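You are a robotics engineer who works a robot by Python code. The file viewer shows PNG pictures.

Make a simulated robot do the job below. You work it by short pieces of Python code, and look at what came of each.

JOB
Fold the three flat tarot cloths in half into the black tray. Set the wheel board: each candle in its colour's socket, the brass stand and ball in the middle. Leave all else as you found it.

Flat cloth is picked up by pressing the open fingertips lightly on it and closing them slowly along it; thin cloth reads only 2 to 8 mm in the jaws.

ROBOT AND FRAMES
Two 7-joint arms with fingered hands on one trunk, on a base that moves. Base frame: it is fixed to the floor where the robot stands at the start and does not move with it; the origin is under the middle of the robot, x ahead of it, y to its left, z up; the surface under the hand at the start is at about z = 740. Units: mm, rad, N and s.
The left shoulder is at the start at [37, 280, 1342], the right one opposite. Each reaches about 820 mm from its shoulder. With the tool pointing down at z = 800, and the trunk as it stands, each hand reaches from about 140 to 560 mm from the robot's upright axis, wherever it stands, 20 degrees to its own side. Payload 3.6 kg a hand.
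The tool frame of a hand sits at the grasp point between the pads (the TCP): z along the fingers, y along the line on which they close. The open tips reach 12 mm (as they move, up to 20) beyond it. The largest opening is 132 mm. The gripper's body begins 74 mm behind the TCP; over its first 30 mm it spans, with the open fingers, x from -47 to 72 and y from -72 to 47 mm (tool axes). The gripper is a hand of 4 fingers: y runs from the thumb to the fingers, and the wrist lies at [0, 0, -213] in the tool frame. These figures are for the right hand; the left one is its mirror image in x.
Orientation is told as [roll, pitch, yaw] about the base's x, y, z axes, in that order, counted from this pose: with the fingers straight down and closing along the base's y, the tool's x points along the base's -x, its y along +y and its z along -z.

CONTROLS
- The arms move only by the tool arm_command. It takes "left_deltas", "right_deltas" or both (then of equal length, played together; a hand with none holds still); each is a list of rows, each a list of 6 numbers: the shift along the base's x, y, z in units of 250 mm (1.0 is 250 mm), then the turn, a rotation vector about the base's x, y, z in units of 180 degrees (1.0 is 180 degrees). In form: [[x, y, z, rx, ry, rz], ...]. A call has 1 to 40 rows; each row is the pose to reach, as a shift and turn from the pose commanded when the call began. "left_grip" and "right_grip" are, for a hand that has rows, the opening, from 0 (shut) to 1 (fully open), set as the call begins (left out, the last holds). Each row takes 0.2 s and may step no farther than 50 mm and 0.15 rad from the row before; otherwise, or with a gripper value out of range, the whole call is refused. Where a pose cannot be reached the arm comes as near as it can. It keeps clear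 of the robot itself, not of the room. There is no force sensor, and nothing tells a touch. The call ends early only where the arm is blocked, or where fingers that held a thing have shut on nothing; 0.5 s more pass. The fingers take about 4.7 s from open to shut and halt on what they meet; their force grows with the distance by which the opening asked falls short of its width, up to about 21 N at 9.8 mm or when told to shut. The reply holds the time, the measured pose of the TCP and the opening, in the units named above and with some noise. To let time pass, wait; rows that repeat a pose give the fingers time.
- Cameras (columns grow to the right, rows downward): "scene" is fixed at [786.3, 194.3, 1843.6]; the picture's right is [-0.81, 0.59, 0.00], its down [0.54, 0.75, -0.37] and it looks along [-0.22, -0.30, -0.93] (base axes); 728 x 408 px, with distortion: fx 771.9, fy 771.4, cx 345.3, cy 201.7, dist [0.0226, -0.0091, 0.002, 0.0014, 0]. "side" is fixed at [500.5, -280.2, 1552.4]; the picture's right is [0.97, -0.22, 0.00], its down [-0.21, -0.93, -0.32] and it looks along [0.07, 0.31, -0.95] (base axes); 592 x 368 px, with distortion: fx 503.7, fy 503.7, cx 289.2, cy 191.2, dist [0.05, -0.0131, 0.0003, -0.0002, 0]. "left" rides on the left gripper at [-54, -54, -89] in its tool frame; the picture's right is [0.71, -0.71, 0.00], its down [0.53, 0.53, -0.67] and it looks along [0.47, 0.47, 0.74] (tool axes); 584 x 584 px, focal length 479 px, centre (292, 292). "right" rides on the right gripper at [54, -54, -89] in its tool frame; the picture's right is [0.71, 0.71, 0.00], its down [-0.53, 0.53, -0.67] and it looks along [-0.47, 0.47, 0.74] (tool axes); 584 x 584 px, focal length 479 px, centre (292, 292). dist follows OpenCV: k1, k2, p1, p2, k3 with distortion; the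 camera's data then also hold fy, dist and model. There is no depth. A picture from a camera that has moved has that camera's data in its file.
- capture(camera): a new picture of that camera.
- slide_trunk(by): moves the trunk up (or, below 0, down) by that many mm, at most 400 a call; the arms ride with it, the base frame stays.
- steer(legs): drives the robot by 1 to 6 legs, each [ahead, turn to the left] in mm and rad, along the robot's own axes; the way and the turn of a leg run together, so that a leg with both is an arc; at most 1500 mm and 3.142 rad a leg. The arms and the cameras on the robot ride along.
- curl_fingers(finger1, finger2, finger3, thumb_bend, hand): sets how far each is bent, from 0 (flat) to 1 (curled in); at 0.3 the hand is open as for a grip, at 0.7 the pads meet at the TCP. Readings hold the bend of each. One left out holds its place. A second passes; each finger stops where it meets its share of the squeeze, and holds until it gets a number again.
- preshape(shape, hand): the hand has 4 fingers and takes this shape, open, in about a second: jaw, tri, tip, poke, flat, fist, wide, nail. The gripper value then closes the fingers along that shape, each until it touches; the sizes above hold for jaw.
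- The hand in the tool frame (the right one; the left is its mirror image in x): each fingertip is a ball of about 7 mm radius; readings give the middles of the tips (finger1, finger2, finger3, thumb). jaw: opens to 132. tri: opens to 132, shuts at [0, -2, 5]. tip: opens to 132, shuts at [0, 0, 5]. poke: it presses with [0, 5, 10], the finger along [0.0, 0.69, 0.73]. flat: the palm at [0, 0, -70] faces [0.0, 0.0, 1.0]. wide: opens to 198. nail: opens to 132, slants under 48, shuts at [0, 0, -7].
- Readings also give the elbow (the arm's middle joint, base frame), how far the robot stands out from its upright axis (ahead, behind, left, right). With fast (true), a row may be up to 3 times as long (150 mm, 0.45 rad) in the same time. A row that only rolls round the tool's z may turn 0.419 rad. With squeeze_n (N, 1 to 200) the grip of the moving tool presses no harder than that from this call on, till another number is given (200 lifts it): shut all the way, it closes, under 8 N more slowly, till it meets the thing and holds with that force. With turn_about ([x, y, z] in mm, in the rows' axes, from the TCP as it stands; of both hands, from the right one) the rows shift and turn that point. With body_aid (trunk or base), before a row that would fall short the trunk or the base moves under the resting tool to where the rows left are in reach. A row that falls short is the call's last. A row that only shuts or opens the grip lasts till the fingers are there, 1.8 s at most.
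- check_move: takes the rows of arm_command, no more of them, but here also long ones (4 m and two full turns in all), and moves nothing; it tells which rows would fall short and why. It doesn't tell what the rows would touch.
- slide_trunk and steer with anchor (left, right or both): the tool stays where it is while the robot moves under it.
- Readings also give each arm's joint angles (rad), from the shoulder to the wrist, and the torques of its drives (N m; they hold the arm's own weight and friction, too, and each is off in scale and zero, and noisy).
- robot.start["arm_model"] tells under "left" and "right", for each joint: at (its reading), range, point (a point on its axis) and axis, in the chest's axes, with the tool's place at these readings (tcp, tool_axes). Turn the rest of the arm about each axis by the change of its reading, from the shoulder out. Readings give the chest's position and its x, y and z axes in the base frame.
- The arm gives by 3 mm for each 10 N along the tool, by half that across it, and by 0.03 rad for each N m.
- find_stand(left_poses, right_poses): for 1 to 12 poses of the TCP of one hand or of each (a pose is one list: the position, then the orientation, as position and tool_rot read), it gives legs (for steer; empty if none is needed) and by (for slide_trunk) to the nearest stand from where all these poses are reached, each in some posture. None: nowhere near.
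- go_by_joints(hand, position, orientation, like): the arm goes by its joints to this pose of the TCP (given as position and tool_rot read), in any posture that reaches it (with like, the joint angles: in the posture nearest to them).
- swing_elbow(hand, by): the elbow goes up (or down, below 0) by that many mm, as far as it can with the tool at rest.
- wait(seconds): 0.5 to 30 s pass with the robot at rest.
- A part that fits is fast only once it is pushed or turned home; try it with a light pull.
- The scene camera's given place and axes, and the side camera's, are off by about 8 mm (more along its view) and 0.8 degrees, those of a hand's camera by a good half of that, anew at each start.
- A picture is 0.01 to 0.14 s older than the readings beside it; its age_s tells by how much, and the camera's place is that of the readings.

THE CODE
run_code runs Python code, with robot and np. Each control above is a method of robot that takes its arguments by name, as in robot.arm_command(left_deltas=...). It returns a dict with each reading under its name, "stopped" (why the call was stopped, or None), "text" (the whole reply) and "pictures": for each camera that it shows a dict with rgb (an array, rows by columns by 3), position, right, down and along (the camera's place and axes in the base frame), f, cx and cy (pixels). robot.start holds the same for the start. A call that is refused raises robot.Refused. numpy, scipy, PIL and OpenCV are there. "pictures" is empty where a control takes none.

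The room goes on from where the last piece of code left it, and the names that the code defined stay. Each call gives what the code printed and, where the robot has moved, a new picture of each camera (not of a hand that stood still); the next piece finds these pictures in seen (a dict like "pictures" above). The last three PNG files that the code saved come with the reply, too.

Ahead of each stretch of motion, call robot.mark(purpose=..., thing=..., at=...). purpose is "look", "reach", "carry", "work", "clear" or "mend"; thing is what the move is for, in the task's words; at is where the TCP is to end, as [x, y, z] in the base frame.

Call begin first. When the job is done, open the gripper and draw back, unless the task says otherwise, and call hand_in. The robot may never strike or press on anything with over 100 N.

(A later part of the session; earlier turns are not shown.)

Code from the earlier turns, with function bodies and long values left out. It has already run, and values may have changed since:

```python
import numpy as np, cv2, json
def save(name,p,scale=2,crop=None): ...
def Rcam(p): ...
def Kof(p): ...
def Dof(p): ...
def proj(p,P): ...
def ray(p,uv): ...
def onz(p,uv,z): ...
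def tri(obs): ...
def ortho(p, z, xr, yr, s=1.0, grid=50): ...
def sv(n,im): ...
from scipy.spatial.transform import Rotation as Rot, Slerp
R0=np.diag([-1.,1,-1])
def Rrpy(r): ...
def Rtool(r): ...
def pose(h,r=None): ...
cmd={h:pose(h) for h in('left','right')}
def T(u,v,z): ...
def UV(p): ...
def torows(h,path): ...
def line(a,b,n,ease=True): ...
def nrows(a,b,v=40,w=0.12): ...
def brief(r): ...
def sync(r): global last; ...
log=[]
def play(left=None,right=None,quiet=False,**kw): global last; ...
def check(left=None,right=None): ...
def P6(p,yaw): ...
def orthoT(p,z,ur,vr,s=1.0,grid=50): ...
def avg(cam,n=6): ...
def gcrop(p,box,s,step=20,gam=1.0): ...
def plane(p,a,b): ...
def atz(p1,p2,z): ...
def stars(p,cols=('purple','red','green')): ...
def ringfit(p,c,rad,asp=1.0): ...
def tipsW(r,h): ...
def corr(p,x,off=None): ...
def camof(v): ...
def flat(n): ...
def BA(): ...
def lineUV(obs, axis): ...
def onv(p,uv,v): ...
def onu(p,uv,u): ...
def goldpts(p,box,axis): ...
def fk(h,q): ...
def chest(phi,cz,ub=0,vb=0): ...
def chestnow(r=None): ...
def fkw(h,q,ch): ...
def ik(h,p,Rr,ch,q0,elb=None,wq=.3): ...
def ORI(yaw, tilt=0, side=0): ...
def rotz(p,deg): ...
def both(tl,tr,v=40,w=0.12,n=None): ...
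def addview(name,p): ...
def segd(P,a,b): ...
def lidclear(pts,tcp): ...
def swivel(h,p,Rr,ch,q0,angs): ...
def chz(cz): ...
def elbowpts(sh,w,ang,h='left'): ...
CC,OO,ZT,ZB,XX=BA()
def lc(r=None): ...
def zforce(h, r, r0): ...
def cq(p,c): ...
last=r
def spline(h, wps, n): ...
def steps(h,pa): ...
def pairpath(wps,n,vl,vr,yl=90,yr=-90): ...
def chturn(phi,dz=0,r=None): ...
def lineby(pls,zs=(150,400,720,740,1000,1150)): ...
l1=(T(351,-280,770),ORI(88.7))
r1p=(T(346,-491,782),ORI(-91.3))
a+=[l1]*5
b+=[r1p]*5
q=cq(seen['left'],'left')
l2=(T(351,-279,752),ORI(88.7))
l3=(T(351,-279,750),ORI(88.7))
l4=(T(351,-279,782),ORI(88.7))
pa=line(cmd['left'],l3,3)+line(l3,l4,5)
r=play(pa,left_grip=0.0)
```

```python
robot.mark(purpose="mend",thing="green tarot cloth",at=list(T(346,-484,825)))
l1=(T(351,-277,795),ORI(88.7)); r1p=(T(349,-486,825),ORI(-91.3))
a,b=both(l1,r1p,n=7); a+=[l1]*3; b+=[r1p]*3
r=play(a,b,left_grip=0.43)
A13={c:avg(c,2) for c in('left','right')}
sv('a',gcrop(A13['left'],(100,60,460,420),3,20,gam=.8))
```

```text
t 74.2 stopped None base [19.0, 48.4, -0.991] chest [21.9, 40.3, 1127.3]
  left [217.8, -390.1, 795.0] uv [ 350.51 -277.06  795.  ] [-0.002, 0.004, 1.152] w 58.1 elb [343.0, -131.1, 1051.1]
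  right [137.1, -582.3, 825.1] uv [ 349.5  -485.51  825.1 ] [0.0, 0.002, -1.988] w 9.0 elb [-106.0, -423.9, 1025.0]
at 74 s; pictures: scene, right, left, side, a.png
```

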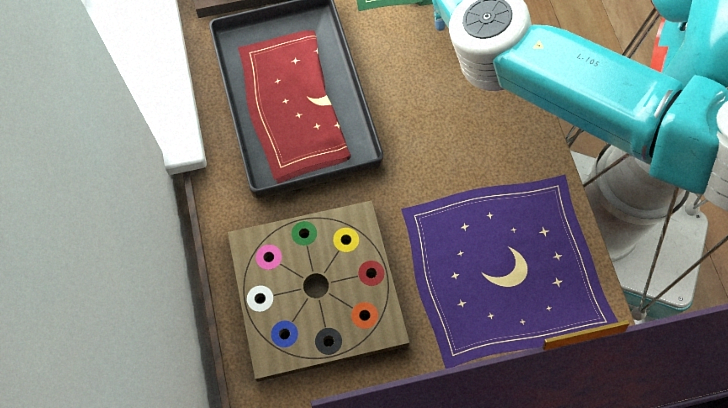

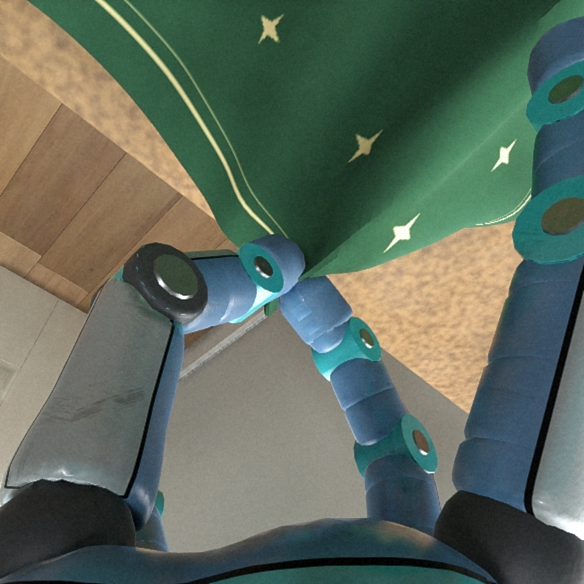

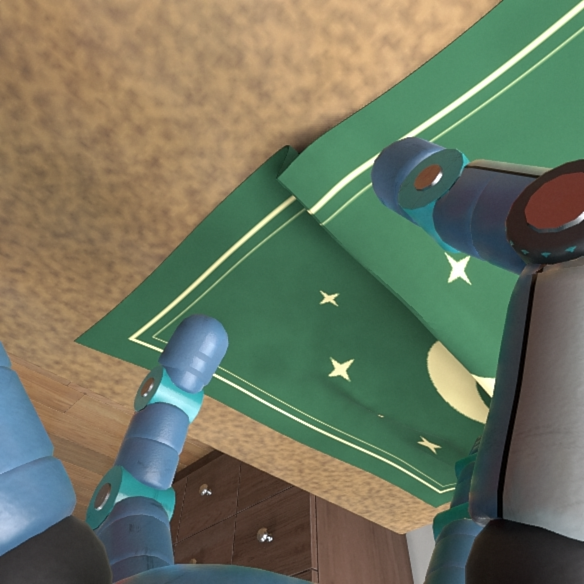

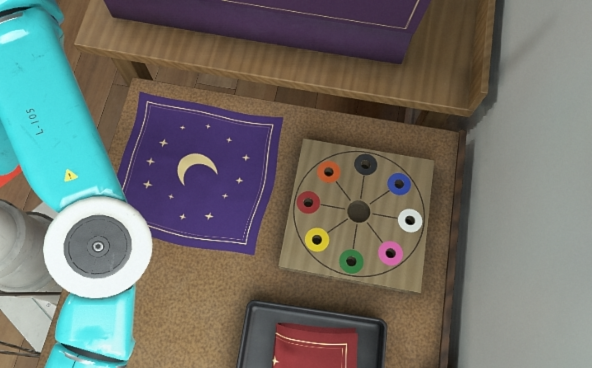

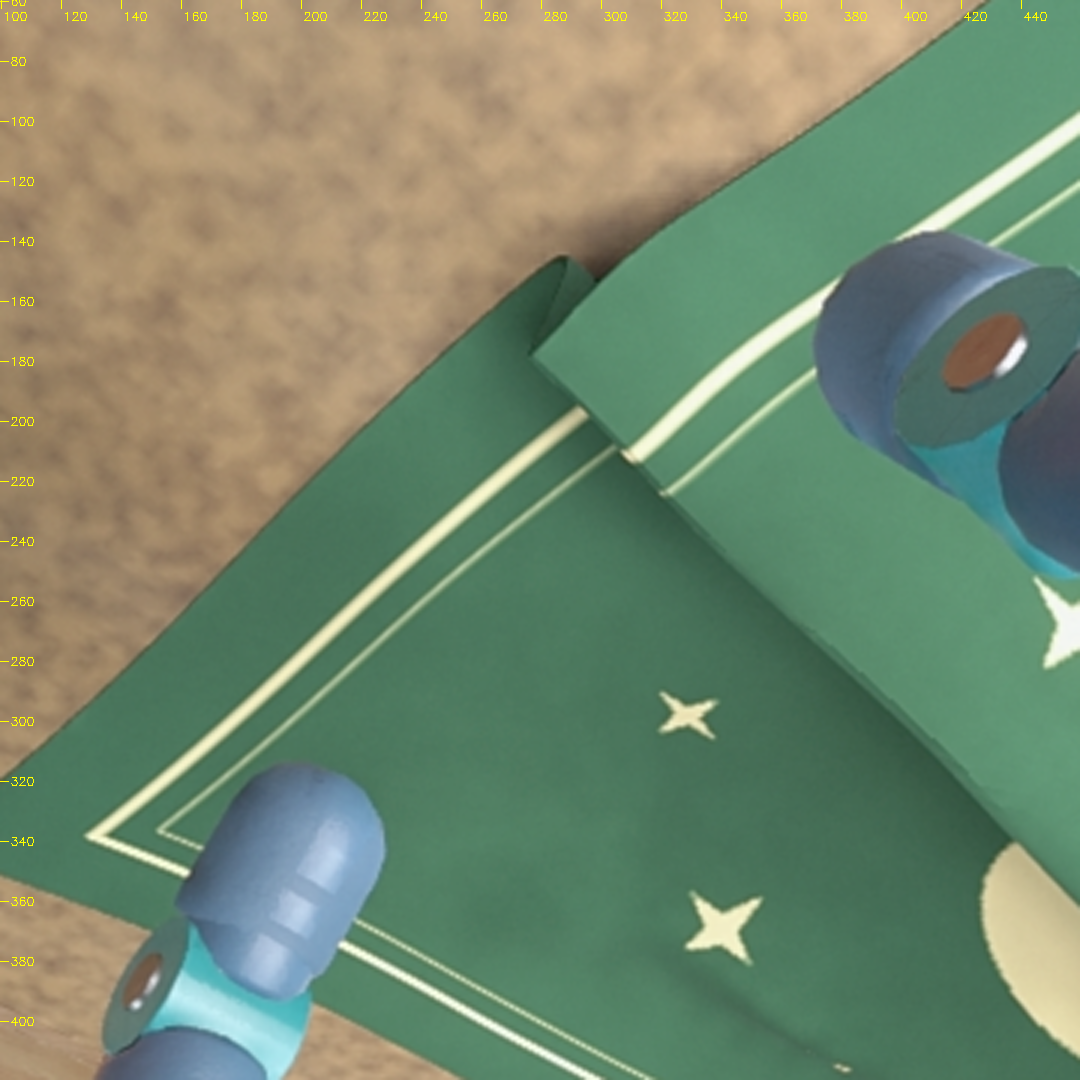

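```python
q=cq(A13['left'],'left')
val=UV(onz(q,[(288,145),(74,342),(298,196),(330,298),(500,0)],ZT+1)); print(val)
for v in (val[0,1]-3,val[0,1],val[0,1]+3): print('crest',onv(q,[(277,177)],v))
print('crest gold',onv(q,[(309,212)],val[2,1]))
sv('a',orthoT(q,ZT,(200,500),(-460,-220),3,20))
print(UV(onz(cq(seen['scene'],'scene'),[(357,8)],ZT)))
```

```text
[[ 358.12 -268.48  743.62]
 [ 229.3  -261.99  743.62]
 [ 347.29 -283.03  743.62]
 [ 322.57 -324.11  743.62]
 [ 423.13 -281.35  743.62]]
crest [[ 349.89 -271.48  748.78]]
crest [[ 353.48 -268.48  757.37]]
crest [[ 357.08 -265.48  765.96]]
crest gold [[ 351.87 -283.03  758.58]]
[[ 461.13 -286.27  742.62]]
at 74 s; pictures: a.png
```

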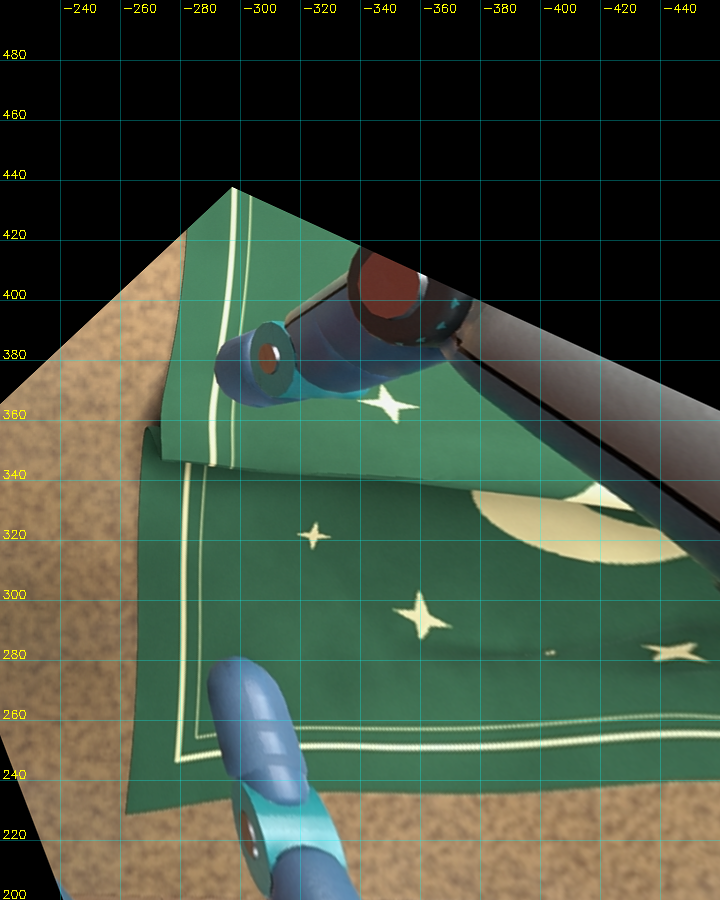

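```python
robot.mark(purpose="mend",thing="green tarot cloth",at=list(T(357,-289,752)))
l1=(T(345.5,-288,772),ORI(85)); l2=(T(345.5,-288,751.5),ORI(85)); r1p=(T(349,-492,795),ORI(-91.3))
a=line(cmd['left'],l1,4)+line(l1,l2,4); b=line(cmd['right'],r1p,8)
r=play(a,b,left_grip=0.333,quiet=True); print(r['left_position'],r['left_fingertips'])
if r['stopped']: sync(r)
l3=(T(357,-289,752),ORI(85))
r=play(line(l2,l3,5,False),left_grip=0.5); print(r['left_fingertips'])
```

```text
!! left off by 20.0 None
!! right off by 11.0 None
[209.2, -398.1, 771.5] [[-93.7, 0.0, -8.4], [-0.1, 28.2, 5.2], [95.5, 0.4, -9.5], [0.1, -28.0, 4.5]]
!! left off by 20.6 None
t 76.5 stopped None base [19.0, 48.4, -0.991] chest [22.0, 40.3, 1126.8]
  left [213.0, -400.2, 771.3] uv [ 349.94 -288.23  771.3 ] [0.002, 0.0, 1.093] w 65.5 elb [314.0, -136.0, 1050.0]
  right [134.4, -585.6, 805.9] uv [ 348.27 -489.59  805.9 ] [-0.002, 0.002, -1.988] w 9.0 elb [-105.1, -421.1, 1018.0]
[[-95.1, 0.0, -8.4], [-0.5, 39.7, 5.3], [96.3, -0.3, -10.1], [-0.3, -40.4, 4.7]]
at 77 s; pictures: scene, right, left, side
```

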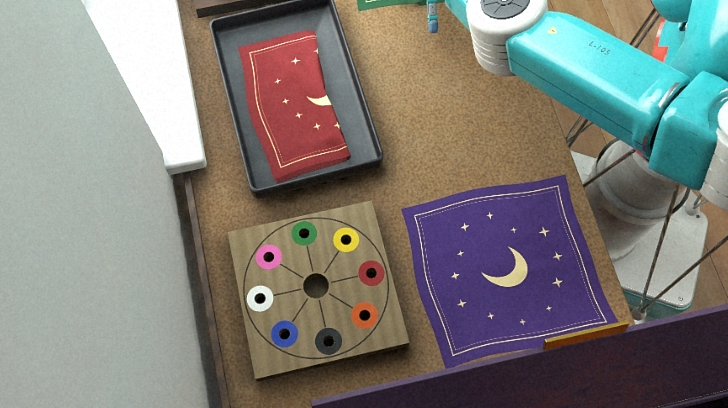

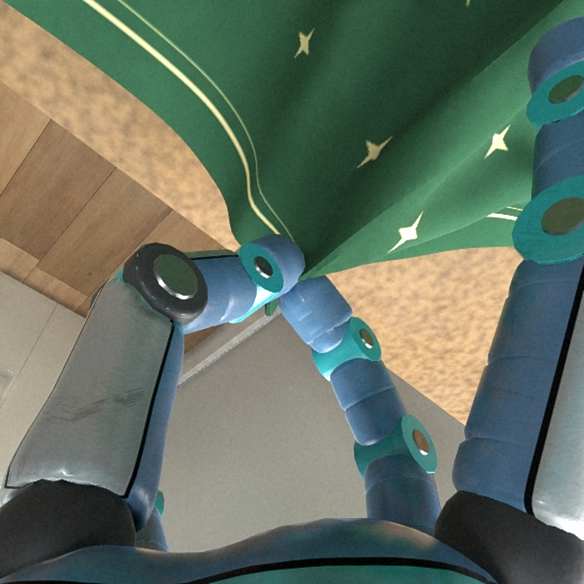

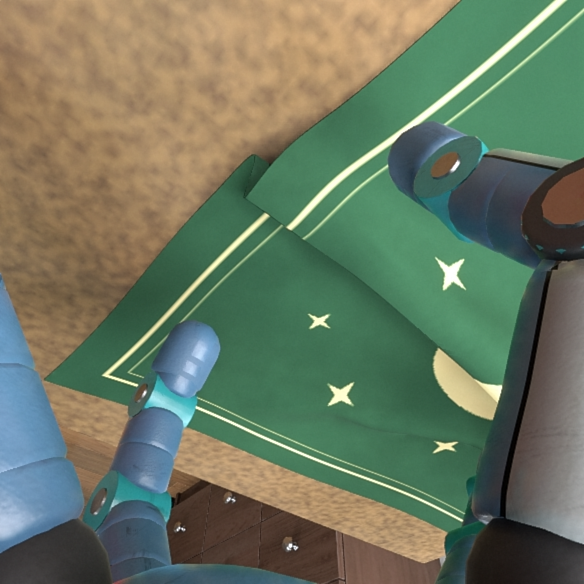

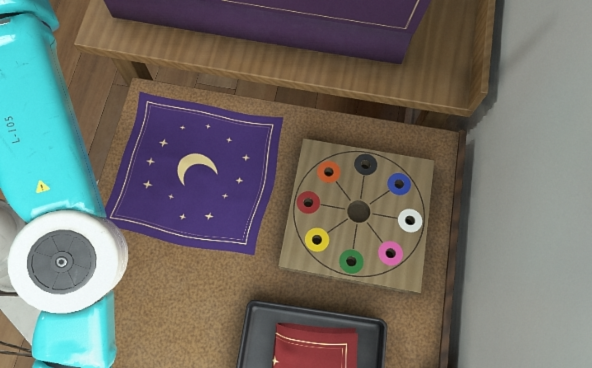

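```python
for r in log[-2:]:
    print([l for l in r['text'].split('\n') if not l.startswith(('left_','right_','t:','chest','robot x','stands','trunk'))], r['left_joint angles'], r['right_joint angles'])
print(log[-1].keys())
sync(last)
print(check(line(cmd['left'],(T(345.5,-288,751.5),ORI(85)),4)))
print(check(line(cmd['left'],(T(345.5,-284,751.5),ORI(88)),4)))
```

```text
["left hand out of reach, approached as far as the arm can: row 5 (row 5: the arm would meet the robot's body; short by 4.0 mm and 0.0 rad)", "left joints allow a turn about the tool's z of: [4.538, 0.0]", "right joints allow a turn about the tool's z of: [3.665, -2.967]"] [1.37, -0.113, -1.251, 0.698, -1.883, 1.398, 1.569] [1.073, 0.504, -0.705, 0.955, 0.979, -1.635, -0.103]
["left hand out of reach, approached as far as the arm can: row 4 (row 4: the arm would meet the robot's body; short by 5.0 mm and 0.0 rad)", "left joints allow a turn about the tool's z of: [4.538, 0.0]"] [1.398, -0.11, -1.306, 0.679, -1.813, 1.372, 1.559] [1.075, 0.504, -0.705, 0.956, 0.979, -1.637, -0.101]
dict_keys(['stopped', 'text', 't', 'left_position', 'left_tool_rot', 'left_gripper_width', 'left_shape', 'left_bend', 'left_fingertips', 'left_joint angles', 'left_joint torques', 'left_elbow', 'left hand out of reach, approached as far as the arm can', 'right_position', 'right_tool_rot', 'right_gripper_width', 'right_shape', 'right_bend', 'right_fingertips', 'right_joint angles', 'right_joint torques', 'right_elbow', "left joints allow a turn about the tool's z of", 'trunk travel left (down, up)', 'robot x, y, heading', 'stands out', 'chest position', 'chest axes', 'pictures'])
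left hand would fall short: row 1, 2, 3, 4 (row 1: the arm would meet the robot's body; short by 4.0 mm and 0.0 rad; the last pose is in reach with the trunk moved by -100.0 mm; with body_aid the robot looks for a place from which the rows are in reach)
left fingertips at the last pose, as now bent (base frame): [[253.0, -314.0, 760.0], [175.0, -381.0, 747.0], [165.0, -484.0, 762.0], [245.0, -417.0, 747.0]]
left hand would fall short: row 2, 3, 4 (row 2: the arm would meet the robot's body; short by 6.0 mm and 0.017 rad; the last pose is in reach with the trunk moved by -100.0 mm; with body_aid the robot looks for a place from which the rows are in reach)
left fingertips at the last pose, as now bent (base frame): [[250.0, -309.0, 760.0], [175.0, -379.0, 747.0], [171.0, -482.0, 762.0], [247.0, -412.0, 747.0]]
at 77 s; pictures: scene, side
```

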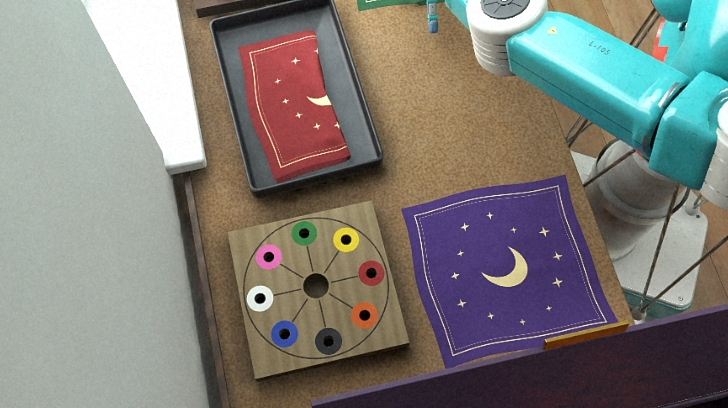

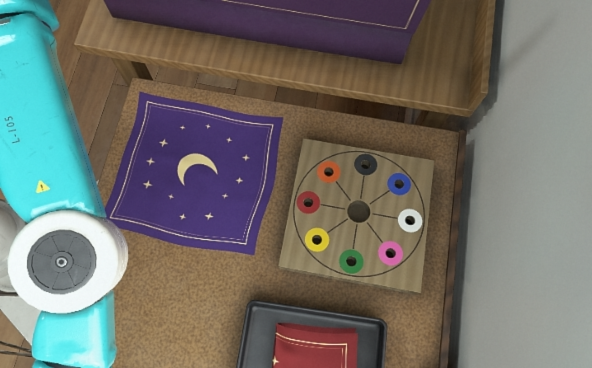

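```python
r=robot.slide_trunk(by=-50,anchor='both'); sync(r); brief(r); print(r['left_joint angles'])
l1=(T(345.5,-288,768),ORI(85)); l2=(T(345.5,-288,751.5),ORI(85)); r1p=(T(349,-492,795),ORI(-91.3))
a=line(cmd['left'],l1,4)+line(l1,l2,4); b=line(cmd['right'],r1p,8)
t=check(a,b); print(t)
if t.startswith('every'):
    r=play(a,b,left_grip=0.333); print(r['left_fingertips'])
    if r['stopped']: sync(r)
    if r['left_position'][2]<757:
        l3=(T(357,-289,752),ORI(85))
        r=play(line(l2,l3,5,False),left_grip=0.5); print(r['left_fingertips'])
```

```text
t 78.0 stopped None base [19.0, 48.4, -0.991] chest [24.6, 36.2, 1077.4]
  left [213.3, -400.3, 771.7] uv [ 350.25 -288.2   771.7 ] [0.002, 0.002, 1.095] w 65.9 elb [341.2, -142.0, 1022.8]
  right [135.1, -586.0, 806.9] uv [ 349.07 -489.69  806.9 ] [0.0, 0.0, -1.988] w 9.0 elb [-110.1, -434.8, 985.0]
[1.477, -0.014, -1.264, 0.864, -1.791, 1.464, 1.656]
every row is in reach
left fingertips at the last pose, as now bent (base frame): [[252.0, -315.0, 760.0], [173.0, -380.0, 747.0], [164.0, -483.0, 762.0], [244.0, -417.0, 747.0]]
right fingertips at the last pose, as now bent (base frame): [[164.0, -519.0, 790.0], [139.0, -591.0, 794.0], [104.0, -657.0, 790.0], [130.0, -587.0, 790.0]]
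t 80.1 stopped None base [19.0, 48.4, -0.991] chest [24.5, 36.5, 1077.5]
  left [208.2, -398.2, 753.9] uv [ 344.74 -288.21  753.9 ] [-0.002, 0.002, 1.087] w 44.5 elb [335.3, -140.8, 1013.8]
  right [133.7, -588.0, 793.8] uv [ 348.54 -492.08  793.8 ] [-0.002, 0.0, -1.988] w 9.0 elb [-110.0, -433.1, 981.2]
[[-96.3, -0.2, -9.5], [0.1, 29.6, 4.4], [93.6, -0.6, -8.5], [-0.5, -27.8, 4.2]]
t 81.6 stopped None base [19.0, 48.4, -0.991] chest [24.3, 36.7, 1077.5]
  left [218.2, -403.0, 753.4] uv [ 355.81 -288.82  753.4 ] [-0.004, 0.0, 1.087] w 54.6 elb [335.2, -142.0, 1015.1]
  right [134.0, -588.0, 794.3] uv [ 348.82 -491.96  794.3 ] [0.0, 0.0, -1.988] w 9.0 elb [-109.0, -433.1, 980.9]
[[-94.7, 0.3, -7.2], [0.2, 31.1, 4.0], [89.1, 0.4, -3.8], [-0.2, -33.2, 3.6]]
at 82 s; pictures: scene, right, left, side
```

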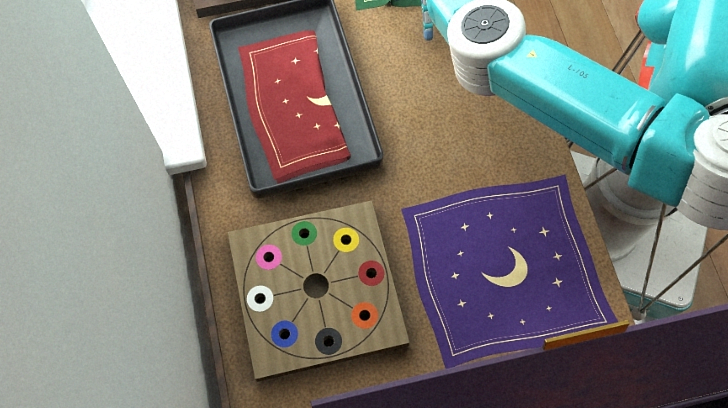

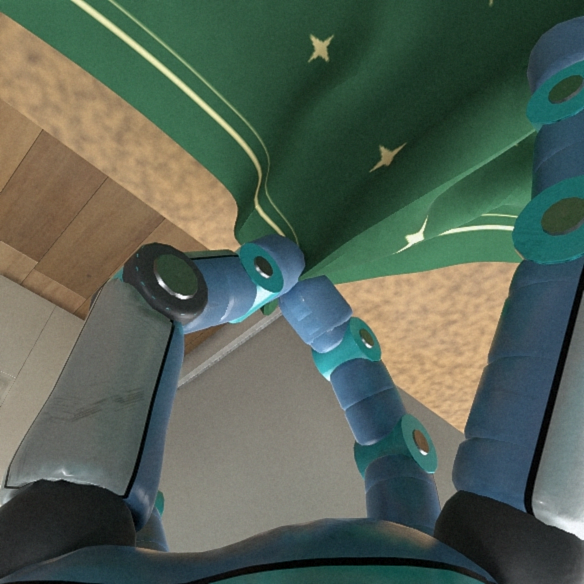

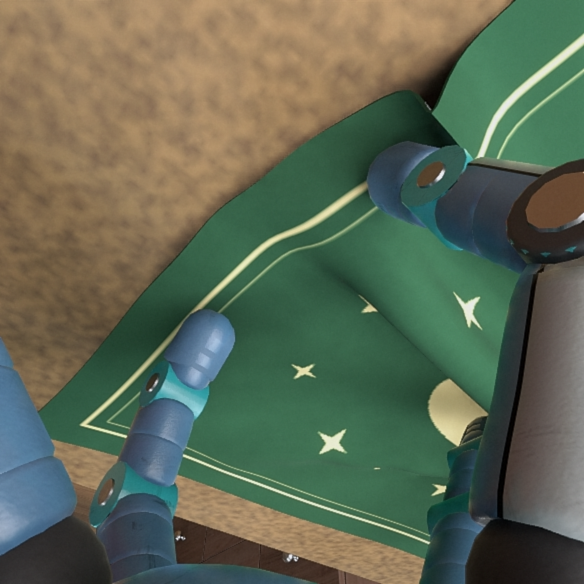

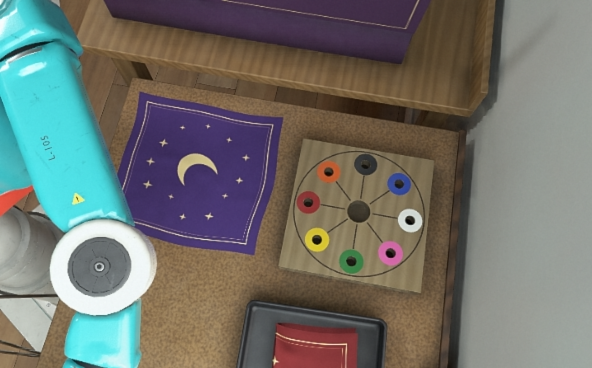

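```python
q=cq(seen['left'],'left'); print(UV(onz(q,[(40,411),(217,212),(408,90)],ZT+1)))
robot.mark(purpose="work",thing="green tarot cloth",at=list(T(335,-287,750)))
l4=(T(335,-287,749.5),ORI(85))
print(check(line(cmd['left'],l4,9,False)))
r=play(line(cmd['left'],l4,9,False)+[l4],left_grip=0.0,squeeze_n=7); print(r['left_fingertips'])
if r['stopped']: sync(r)
```

```text
[[ 247.43 -263.48  743.62]
 [ 355.44 -266.34  743.62]
 [ 403.39 -280.07  743.62]]
every row is in reach
left fingertips at the last pose, as now bent (base frame): [[244.0, -309.0, 759.0], [169.0, -378.0, 745.0], [157.0, -473.0, 754.0], [230.0, -410.0, 745.0]]
t 84.2 stopped None base [19.0, 48.4, -0.991] chest [24.4, 37.0, 1077.3]
  left [199.6, -393.6, 753.1] uv [ 335.03 -287.26  753.1 ] [-0.005, 0.002, 1.087] w 47.2 elb [334.9, -141.1, 1012.9]
  right [134.1, -588.0, 794.1] uv [ 348.91 -491.92  794.1 ] [0.0, 0.0, -1.988] w 9.0 elb [-109.0, -433.1, 980.9]
[[-96.2, -0.3, -9.3], [0.0, 14.4, 4.1], [95.3, 0.3, -8.2], [-0.8, -44.4, 5.0]]
at 84 s; pictures: scene, left, side
```

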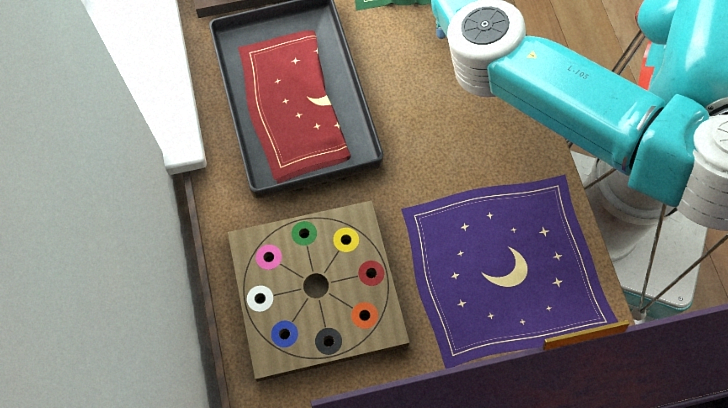

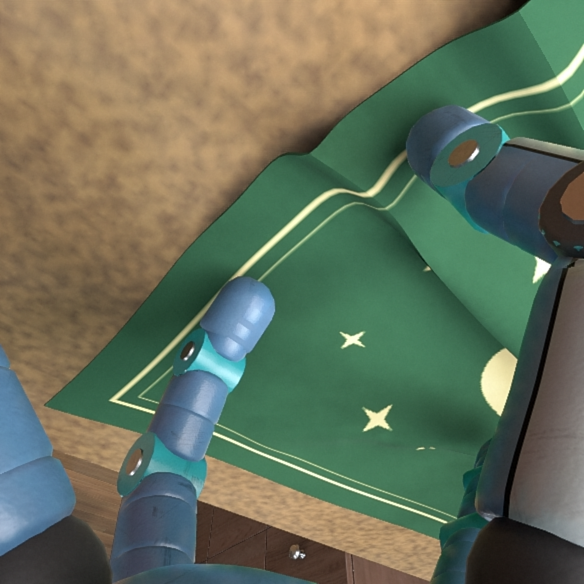

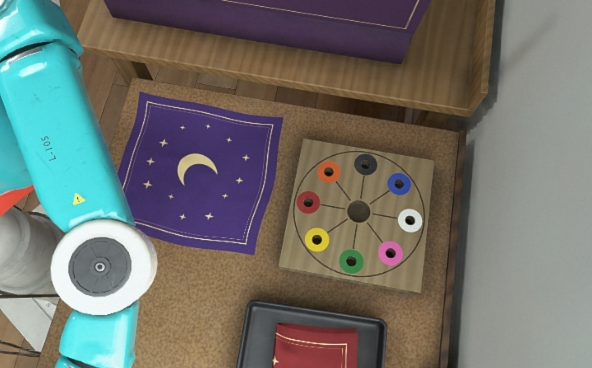

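```python
robot.mark(purpose="mend",thing="green tarot cloth",at=list(T(368,-288,770)))
l1=(T(336,-287,768),ORI(85)); l2=(T(366,-288,772),ORI(85))
r=play(line(cmd['left'],l1,2)+line(l1,l2,3),left_grip=0.45,squeeze_n=200); print(r['left_fingertips'])
if r['stopped']: sync(r)
A14=avg('left',2); q=cq(A14,'left')
sv('a',orthoT(q,ZT,(220,480),(-420,-220),4,10))
print(UV(onz(cq(avg('scene',2),'scene'),[(356,8)],ZT)))
```

```text
t 85.7 stopped None base [19.0, 48.4, -0.991] chest [24.5, 36.2, 1077.2]
  left [227.8, -406.4, 772.2] uv [ 365.98 -288.29  772.2 ] [-0.002, 0.0, 1.088] w 57.7 elb [342.9, -142.9, 1025.0]
  right [134.2, -588.4, 793.8] uv [ 349.16 -492.25  793.8 ] [-0.002, 0.0, -1.988] w 9.0 elb [-109.9, -433.0, 981.0]
[[-96.2, -0.3, -9.3], [-0.9, 35.9, 6.6], [96.1, -0.1, -8.6], [-0.3, -36.0, 4.0]]
[[ 462.77 -286.69  742.62]]
at 86 s; pictures: scene, left, side, a.png
```

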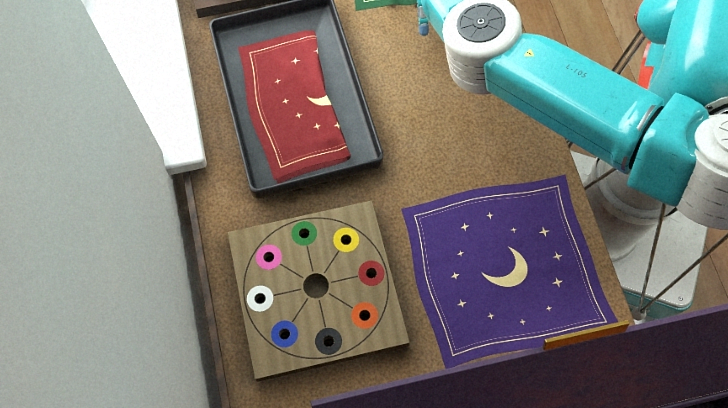

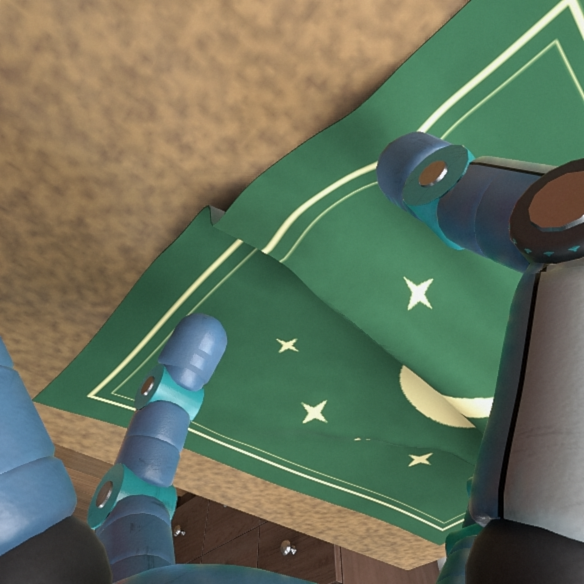

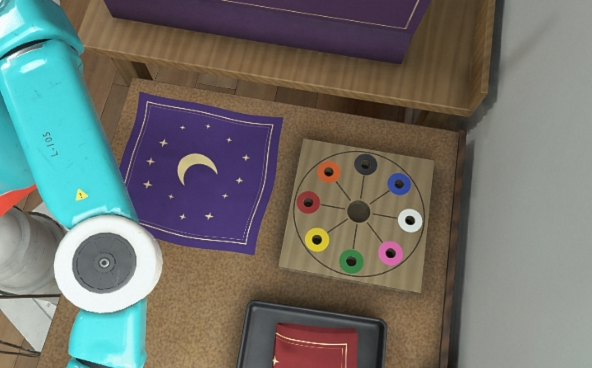

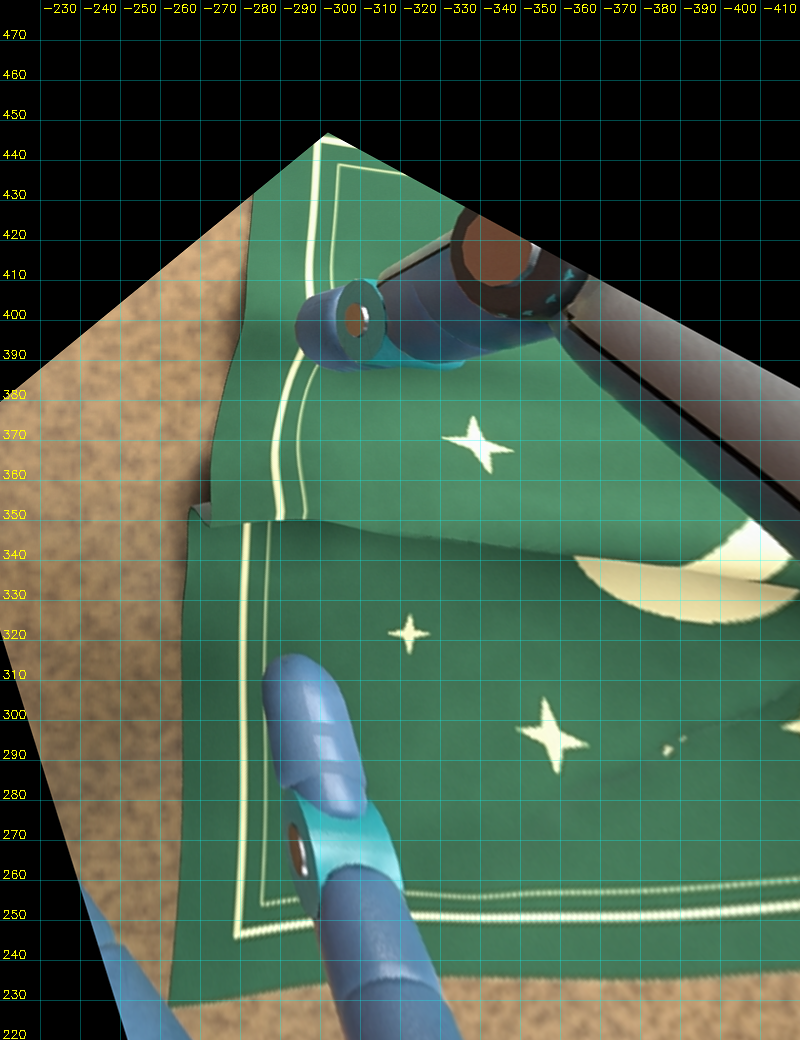

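```python
robot.mark(purpose="mend",thing="green tarot cloth",at=list(T(338,-286,751)))
l1=(T(353,-287,771),ORI(86)); l2=(T(353,-287,752),ORI(86))
r=play(line(cmd['left'],l1,3)+line(l1,l2,4),left_grip=0.29); print(r['left_fingertips'])
if r['stopped']: sync(r)
B=r and avg('left',1); sv('a',B['rgb'])
l4=(T(338,-286,750),ORI(86))
r=play(line(cmd['left'],l4,7,False)+[l4]*2,left_grip=0.0); print(r['left_fingertips'])
if r['stopped']: sync(r)
```

```text
t 87.4 stopped None base [19.0, 48.4, -0.991] chest [24.4, 37.0, 1077.5]
  left [216.4, -400.0, 754.0] uv [ 353.   -286.74  754.  ] [-0.004, 0.0, 1.103] w 38.6 elb [337.1, -141.0, 1014.9]
  right [134.1, -587.9, 794.3] uv [ 348.87 -491.83  794.3 ] [0.0, 0.0, -1.988] w 9.0 elb [-108.9, -433.0, 981.1]
[[-95.2, 0.2, -8.2], [-0.2, 25.3, 4.9], [95.3, 0.4, -7.7], [-0.4, -25.9, 5.1]]
t 89.7 stopped None base [19.0, 48.4, -0.991] chest [24.9, 36.1, 1077.1]
  left [204.0, -394.1, 750.5] uv [ 339.29 -286.03  750.5 ] [-0.004, -0.002, 1.105] w 18.7 elb [337.0, -141.0, 1011.8]
  right [134.5, -588.4, 793.5] uv [ 349.43 -492.14  793.5 ] [-0.002, 0.002, -1.988] w 9.0 elb [-108.9, -433.0, 981.1]
[[-89.0, 0.6, -3.3], [0.2, -10.1, -3.9], [91.6, -0.1, -4.5], [0.2, -21.1, 1.9]]
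at 90 s; pictures: scene, left, side, a.png
```

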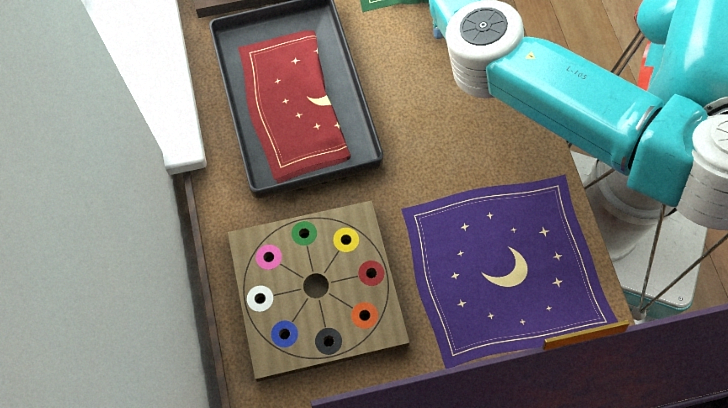

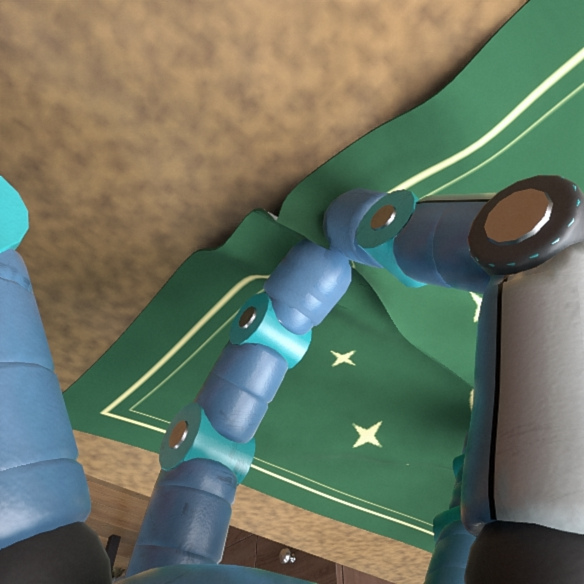

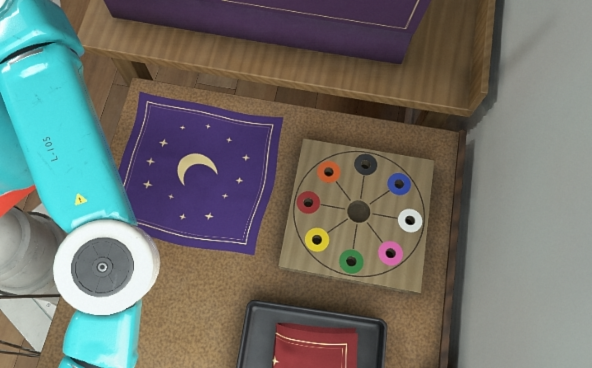

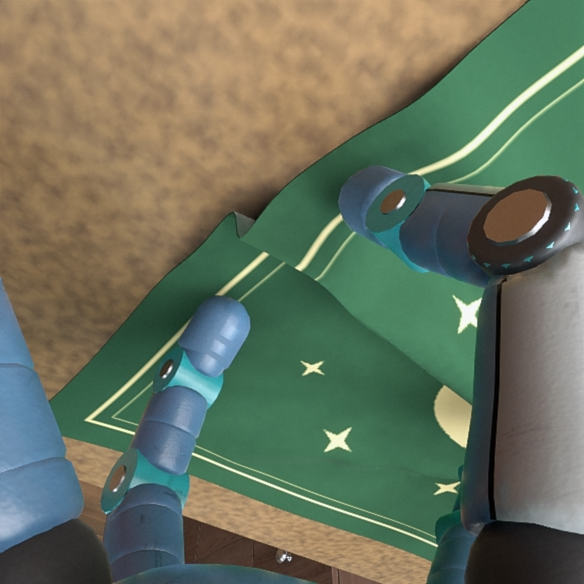

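```python
l5=(T(345,-283,790),ORI(88))
r=play(line(cmd['left'],l5,6)); print(r['left_fingertips'])
if r['stopped']: sync(r)
```

```text
t 95.1 stopped None base [19.0, 48.4, -0.991] chest [24.6, 36.4, 1077.2]
  left [210.3, -393.4, 790.3] uv [ 344.84 -282.98  790.3 ] [-0.003, -0.003, 1.138] w 10.5 elb [351.1, -141.9, 1033.0]
  right [134.1, -588.3, 794.0] uv [ 349.02 -492.2   794.  ] [-0.002, 0.0, -1.988] w 9.0 elb [-110.0, -433.0, 980.9]
[[-75.4, -0.1, 3.9], [-0.2, -13.6, -0.3], [75.7, -0.5, 3.6], [-0.6, -23.2, 4.9]]
at 95 s; pictures: scene, left, side
```

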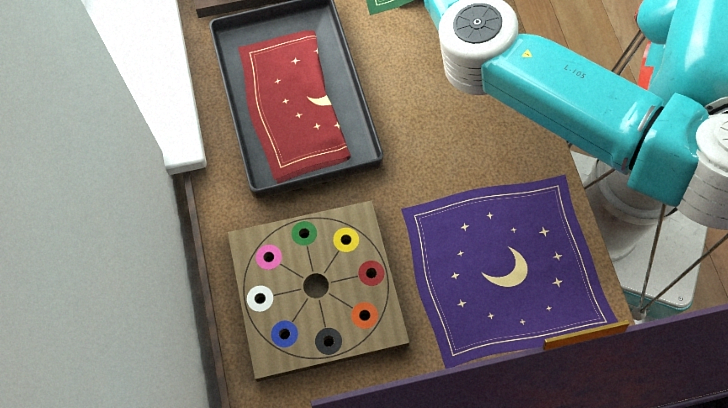

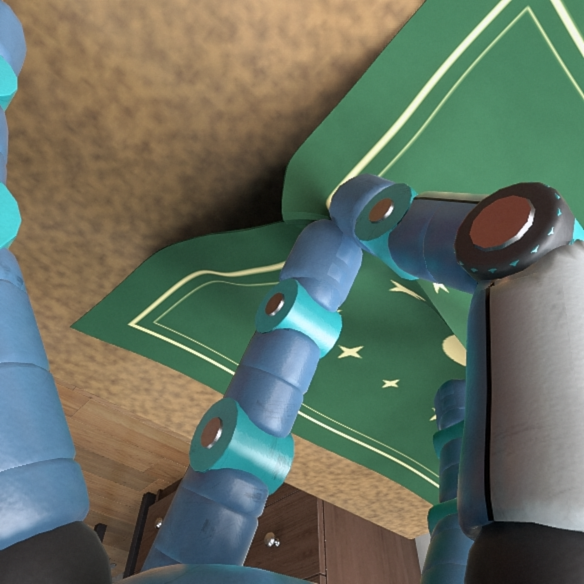

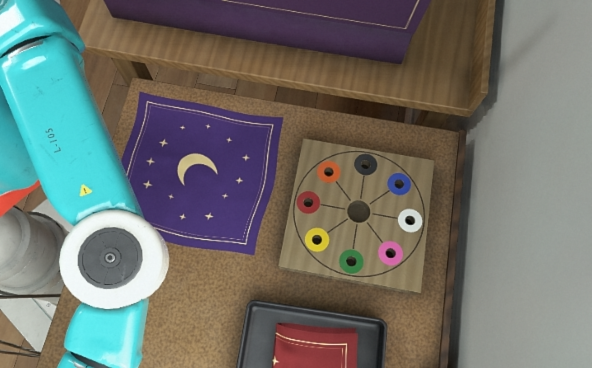

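```python
def play(left=None,right=None,quiet=False,**kw):
    global last
    a={}
    if left is not None: a['left_deltas']=torows('left',left)
    if right is not None: a['right_deltas']=torows('right',right)
    r=robot.arm_command(**a,**kw); last=r; log.append(r)
    short=[k+': '+str(r[k]) for k in r if 'out of reach' in k]
    for h,pa in(('left',left),('right',right)):
        if pa is not None: cmd[h]=(np.array(pa[-1][0],float),pa[-1][1])
    if r['stopped'] or short: print('!!',r['stopped'],short); sync(r)
    r['bad']=bool(r['stopped'] or short)
    if not quiet: brief(r)
    return r
def tcp_for(p,R,off): return np.array(p)-R.as_matrix()@R0@np.array(off,float)
def pinchoff(h):
    f=np.array(last[h+'_fingertips']); o=(f[1]+f[3])/2; return np.array([0,o[1],0])
def pre(p,R,deg):
    c,_=chestnow(); hd=last['robot x, y, heading'][2]; piv=np.r_[last['robot x, y, heading'][:2],0]+Rot.from_euler('z',hd).apply([46,-7,0])
    Z=Rot.from_euler('z',np.radians(-deg)); return piv+Z.apply(p-piv),Z*R
oL,oR=pinchoff('left'),pinchoff('right'); print(oL,oR)
pl,Rl=pre(T(440,-38,925),ORI(90,18),24); pr,Rr=pre(T(440,-251,925),ORI(-90,18),24)
robot.mark(purpose="work",thing="green tarot cloth",at=list(pr))
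a=spline('left',[(.5,tcp_for(T(366,-268,875),ORI(84,5),oL),ORI(84,5)),(1,tcp_for(pl,Rl,oL),Rl)],14)
b=spline('right',[(.5,tcp_for(T(342,-479,875),ORI(-96,5),oR),ORI(-96,5)),(1,tcp_for(pr,Rr,oR),Rr)],14)
print([round(np.linalg.norm((x[0]+x[1].as_matrix()@R0@oL)-(y[0]+y[1].as_matrix()@R0@oR))) for x,y in zip(a,b)])
t=check(a,b); print(steps('left',a),t)
if t.startswith('every'): r=play(a,b); lc()
```

```text
[  0.  -18.4   0. ] [0.   1.35 0.  ]
[209, 209, 209, 210, 210, 211, 212, 212, 212, 211, 211, 211, 212, 213]
(np.float64(14.6), 0.066) every row is in reach
left fingertips at the last pose, as now bent (base frame): [[319.0, -266.0, 916.0], [273.0, -326.0, 924.0], [209.0, -370.0, 916.0], [280.0, -334.0, 922.0]]
right fingertips at the last pose, as now bent (base frame): [[176.0, -423.0, 920.0], [124.0, -479.0, 926.0], [67.0, -528.0, 920.0], [119.0, -473.0, 919.0]]
t 98.6 stopped None base [19.0, 48.4, -0.991] chest [24.5, 36.4, 1076.9]
  left [263.8, -316.3, 919.3] uv [ 364.76 -191.27  919.3 ] [-0.316, -0.004, 0.75] w 10.5 elb [455.0, -102.2, 1109.1]
  right [121.4, -474.6, 923.2] uv [ 293.78 -392.02  923.2 ] [0.314, 0.004, -2.379] w 9.0 elb [-196.0, -457.1, 1031.1]
  lid clear 83 elbow uv [ 459.   79. 1109.] swivel 0 q [1.63, 0.435, -1.222, 1.758, -1.833, 1.693, 1.789]
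at 99 s; pictures: scene, right, left, side
```

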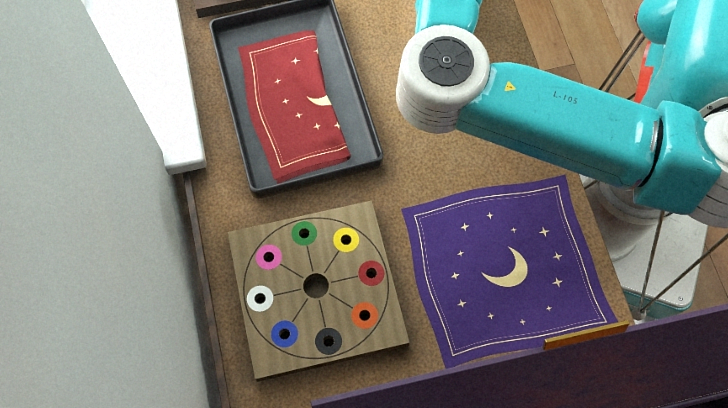

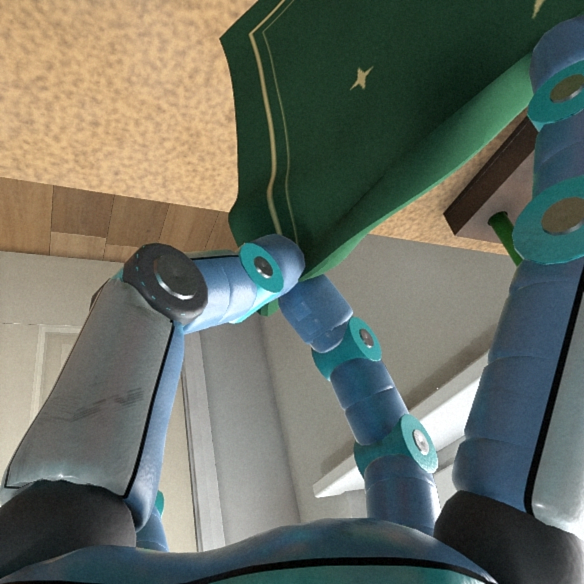

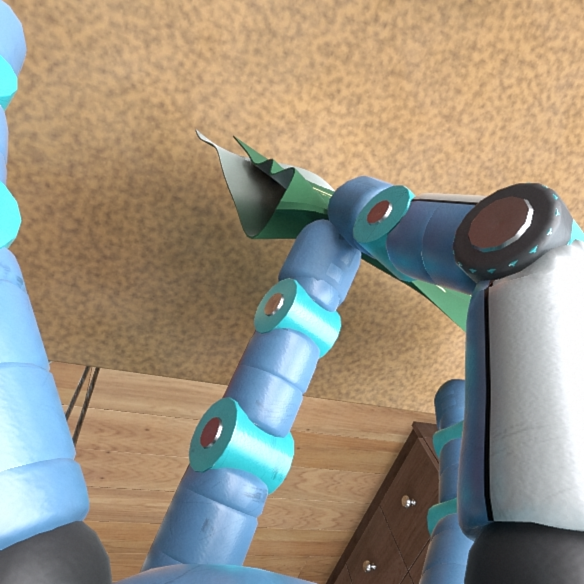

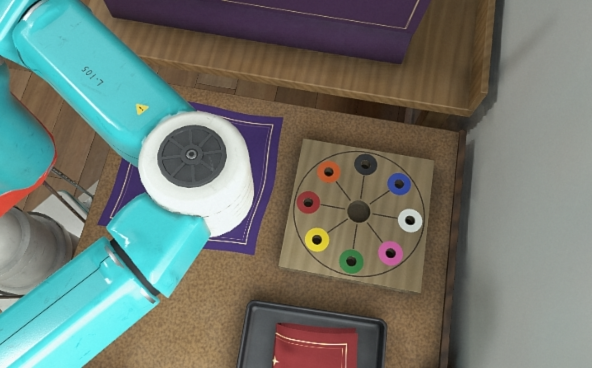

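```python
robot.mark(purpose="carry",thing="green tarot cloth",at=list(T(550,-251,786)))
r=robot.steer(legs=[[0,float(np.radians(23.5))]]); sync(r); brief(r); lc()
oL,oR=pinchoff('left'),pinchoff('right'); print(oL,oR)
def pairpath(wps,n,vl,vr,yl=90,yr=-90,skew=0):
    a=spline('left',[(s,tcp_for(T(u-skew,vl,z),ORI(yl,t),oL),ORI(yl,t)) for s,u,z,t in wps],n)
    b=spline('right',[(s,tcp_for(T(u+skew,vr,z),ORI(yr,t),oR),ORI(yr,t)) for s,u,z,t in wps],n); return a,b
a,b=pairpath([(.6,580,925,30),(1,658,897,38)],12,-38,-251,skew=2)
t=check(a,b); print(steps('left',a),t)
if t.startswith('every') and not r['stopped']: r=play(a,b); lc()
```

```text
t 100.5 stopped None base [9.8, 28.6, -0.568] chest [21.1, 20.7, 1076.9]
  left [383.2, -204.2, 919.1] uv [432.17 -42.01 919.1 ] [-0.314, -0.005, 1.175] w 10.5 elb [470.2, 68.1, 1109.0]
  right [316.3, -407.1, 923.1] uv [ 448.01 -255.07  923.1 ] [0.314, 0.003, -1.962] w 9.0 elb [19.0, -520.0, 1030.9]
  lid clear 48 elbow uv [ 409.  243. 1109.] swivel 0 q [1.63, 0.436, -1.222, 1.758, -1.833, 1.693, 1.792]
[  0.  -17.3   0. ] [0.   1.35 0.  ]
(np.float64(21.1), 0.035) every row is in reach
left fingertips at the last pose, as now bent (base frame): [[610.0, -213.0, 883.0], [588.0, -285.0, 894.0], [552.0, -352.0, 883.0], [597.0, -289.0, 896.0]]
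right fingertips at the last pose, as now bent (base frame): [[544.0, -415.0, 893.0], [517.0, -486.0, 900.0], [486.0, -554.0, 893.0], [512.0, -484.0, 891.0]]
t 104.3 stopped None base [9.7, 28.5, -0.568] chest [20.9, 20.8, 1077.0]
  left [578.5, -281.7, 886.9] uv [642.27 -38.87 886.9 ] [-0.663, 0.0, 1.176] w 8.6 elb [463.2, 57.1, 1088.2]
  right [511.9, -484.2, 896.3] uv [ 658.23 -251.45  896.3 ] [0.661, 0.001, -1.958] w 9.0 elb [106.0, -463.1, 1019.0]
  lid clear 50 elbow uv [ 406.  230. 1088.] swivel -5 q [1.593, 0.379, -1.382, 1.196, -2.204, 1.318, 1.426]
at 104 s; pictures: scene, right, left, side
```

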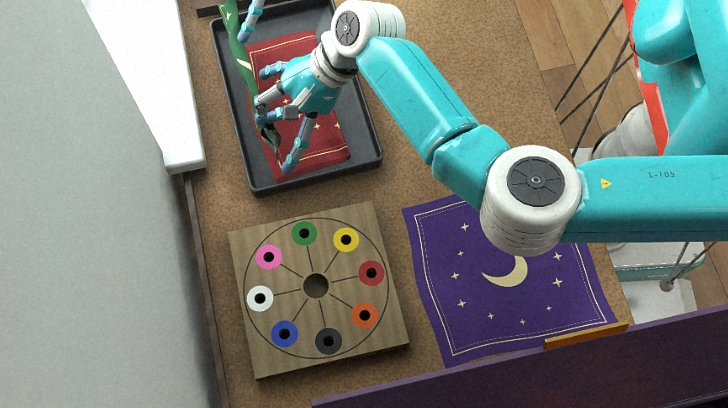

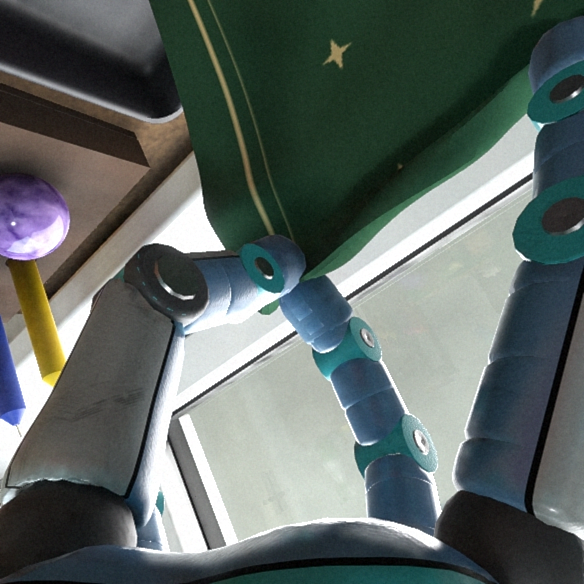

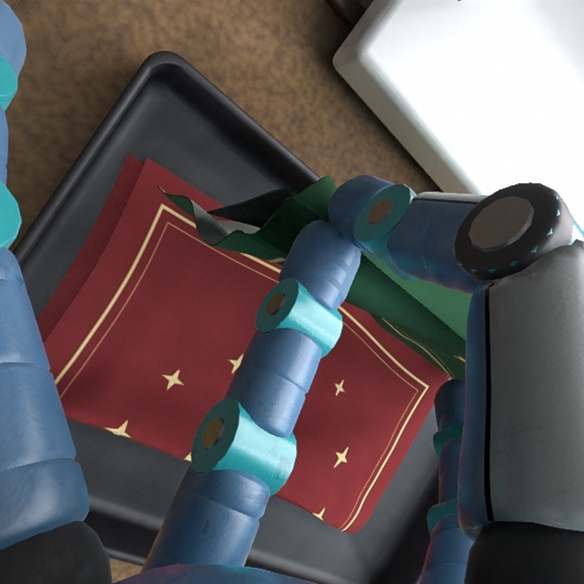

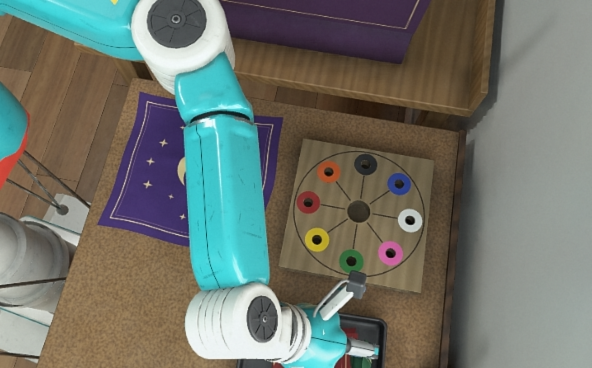

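```python
A15={c:avg(c,3) for c in('left','scene','side')}
sv('a',gcrop(A15['scene'],(190,0,380,200),5.5,10,gam=.7))
sv('b',gcrop(A15['left'],(100,100,400,330),4,20,gam=.6))
print(UV(tri([(cq(A15['left'],'left'),(160,188)),(cq(A15['scene'],'scene'),(279,166))])[0]))
```

```text
[652.18 -18.38 770.66]
at 106 s; pictures: a.png, b.png
```

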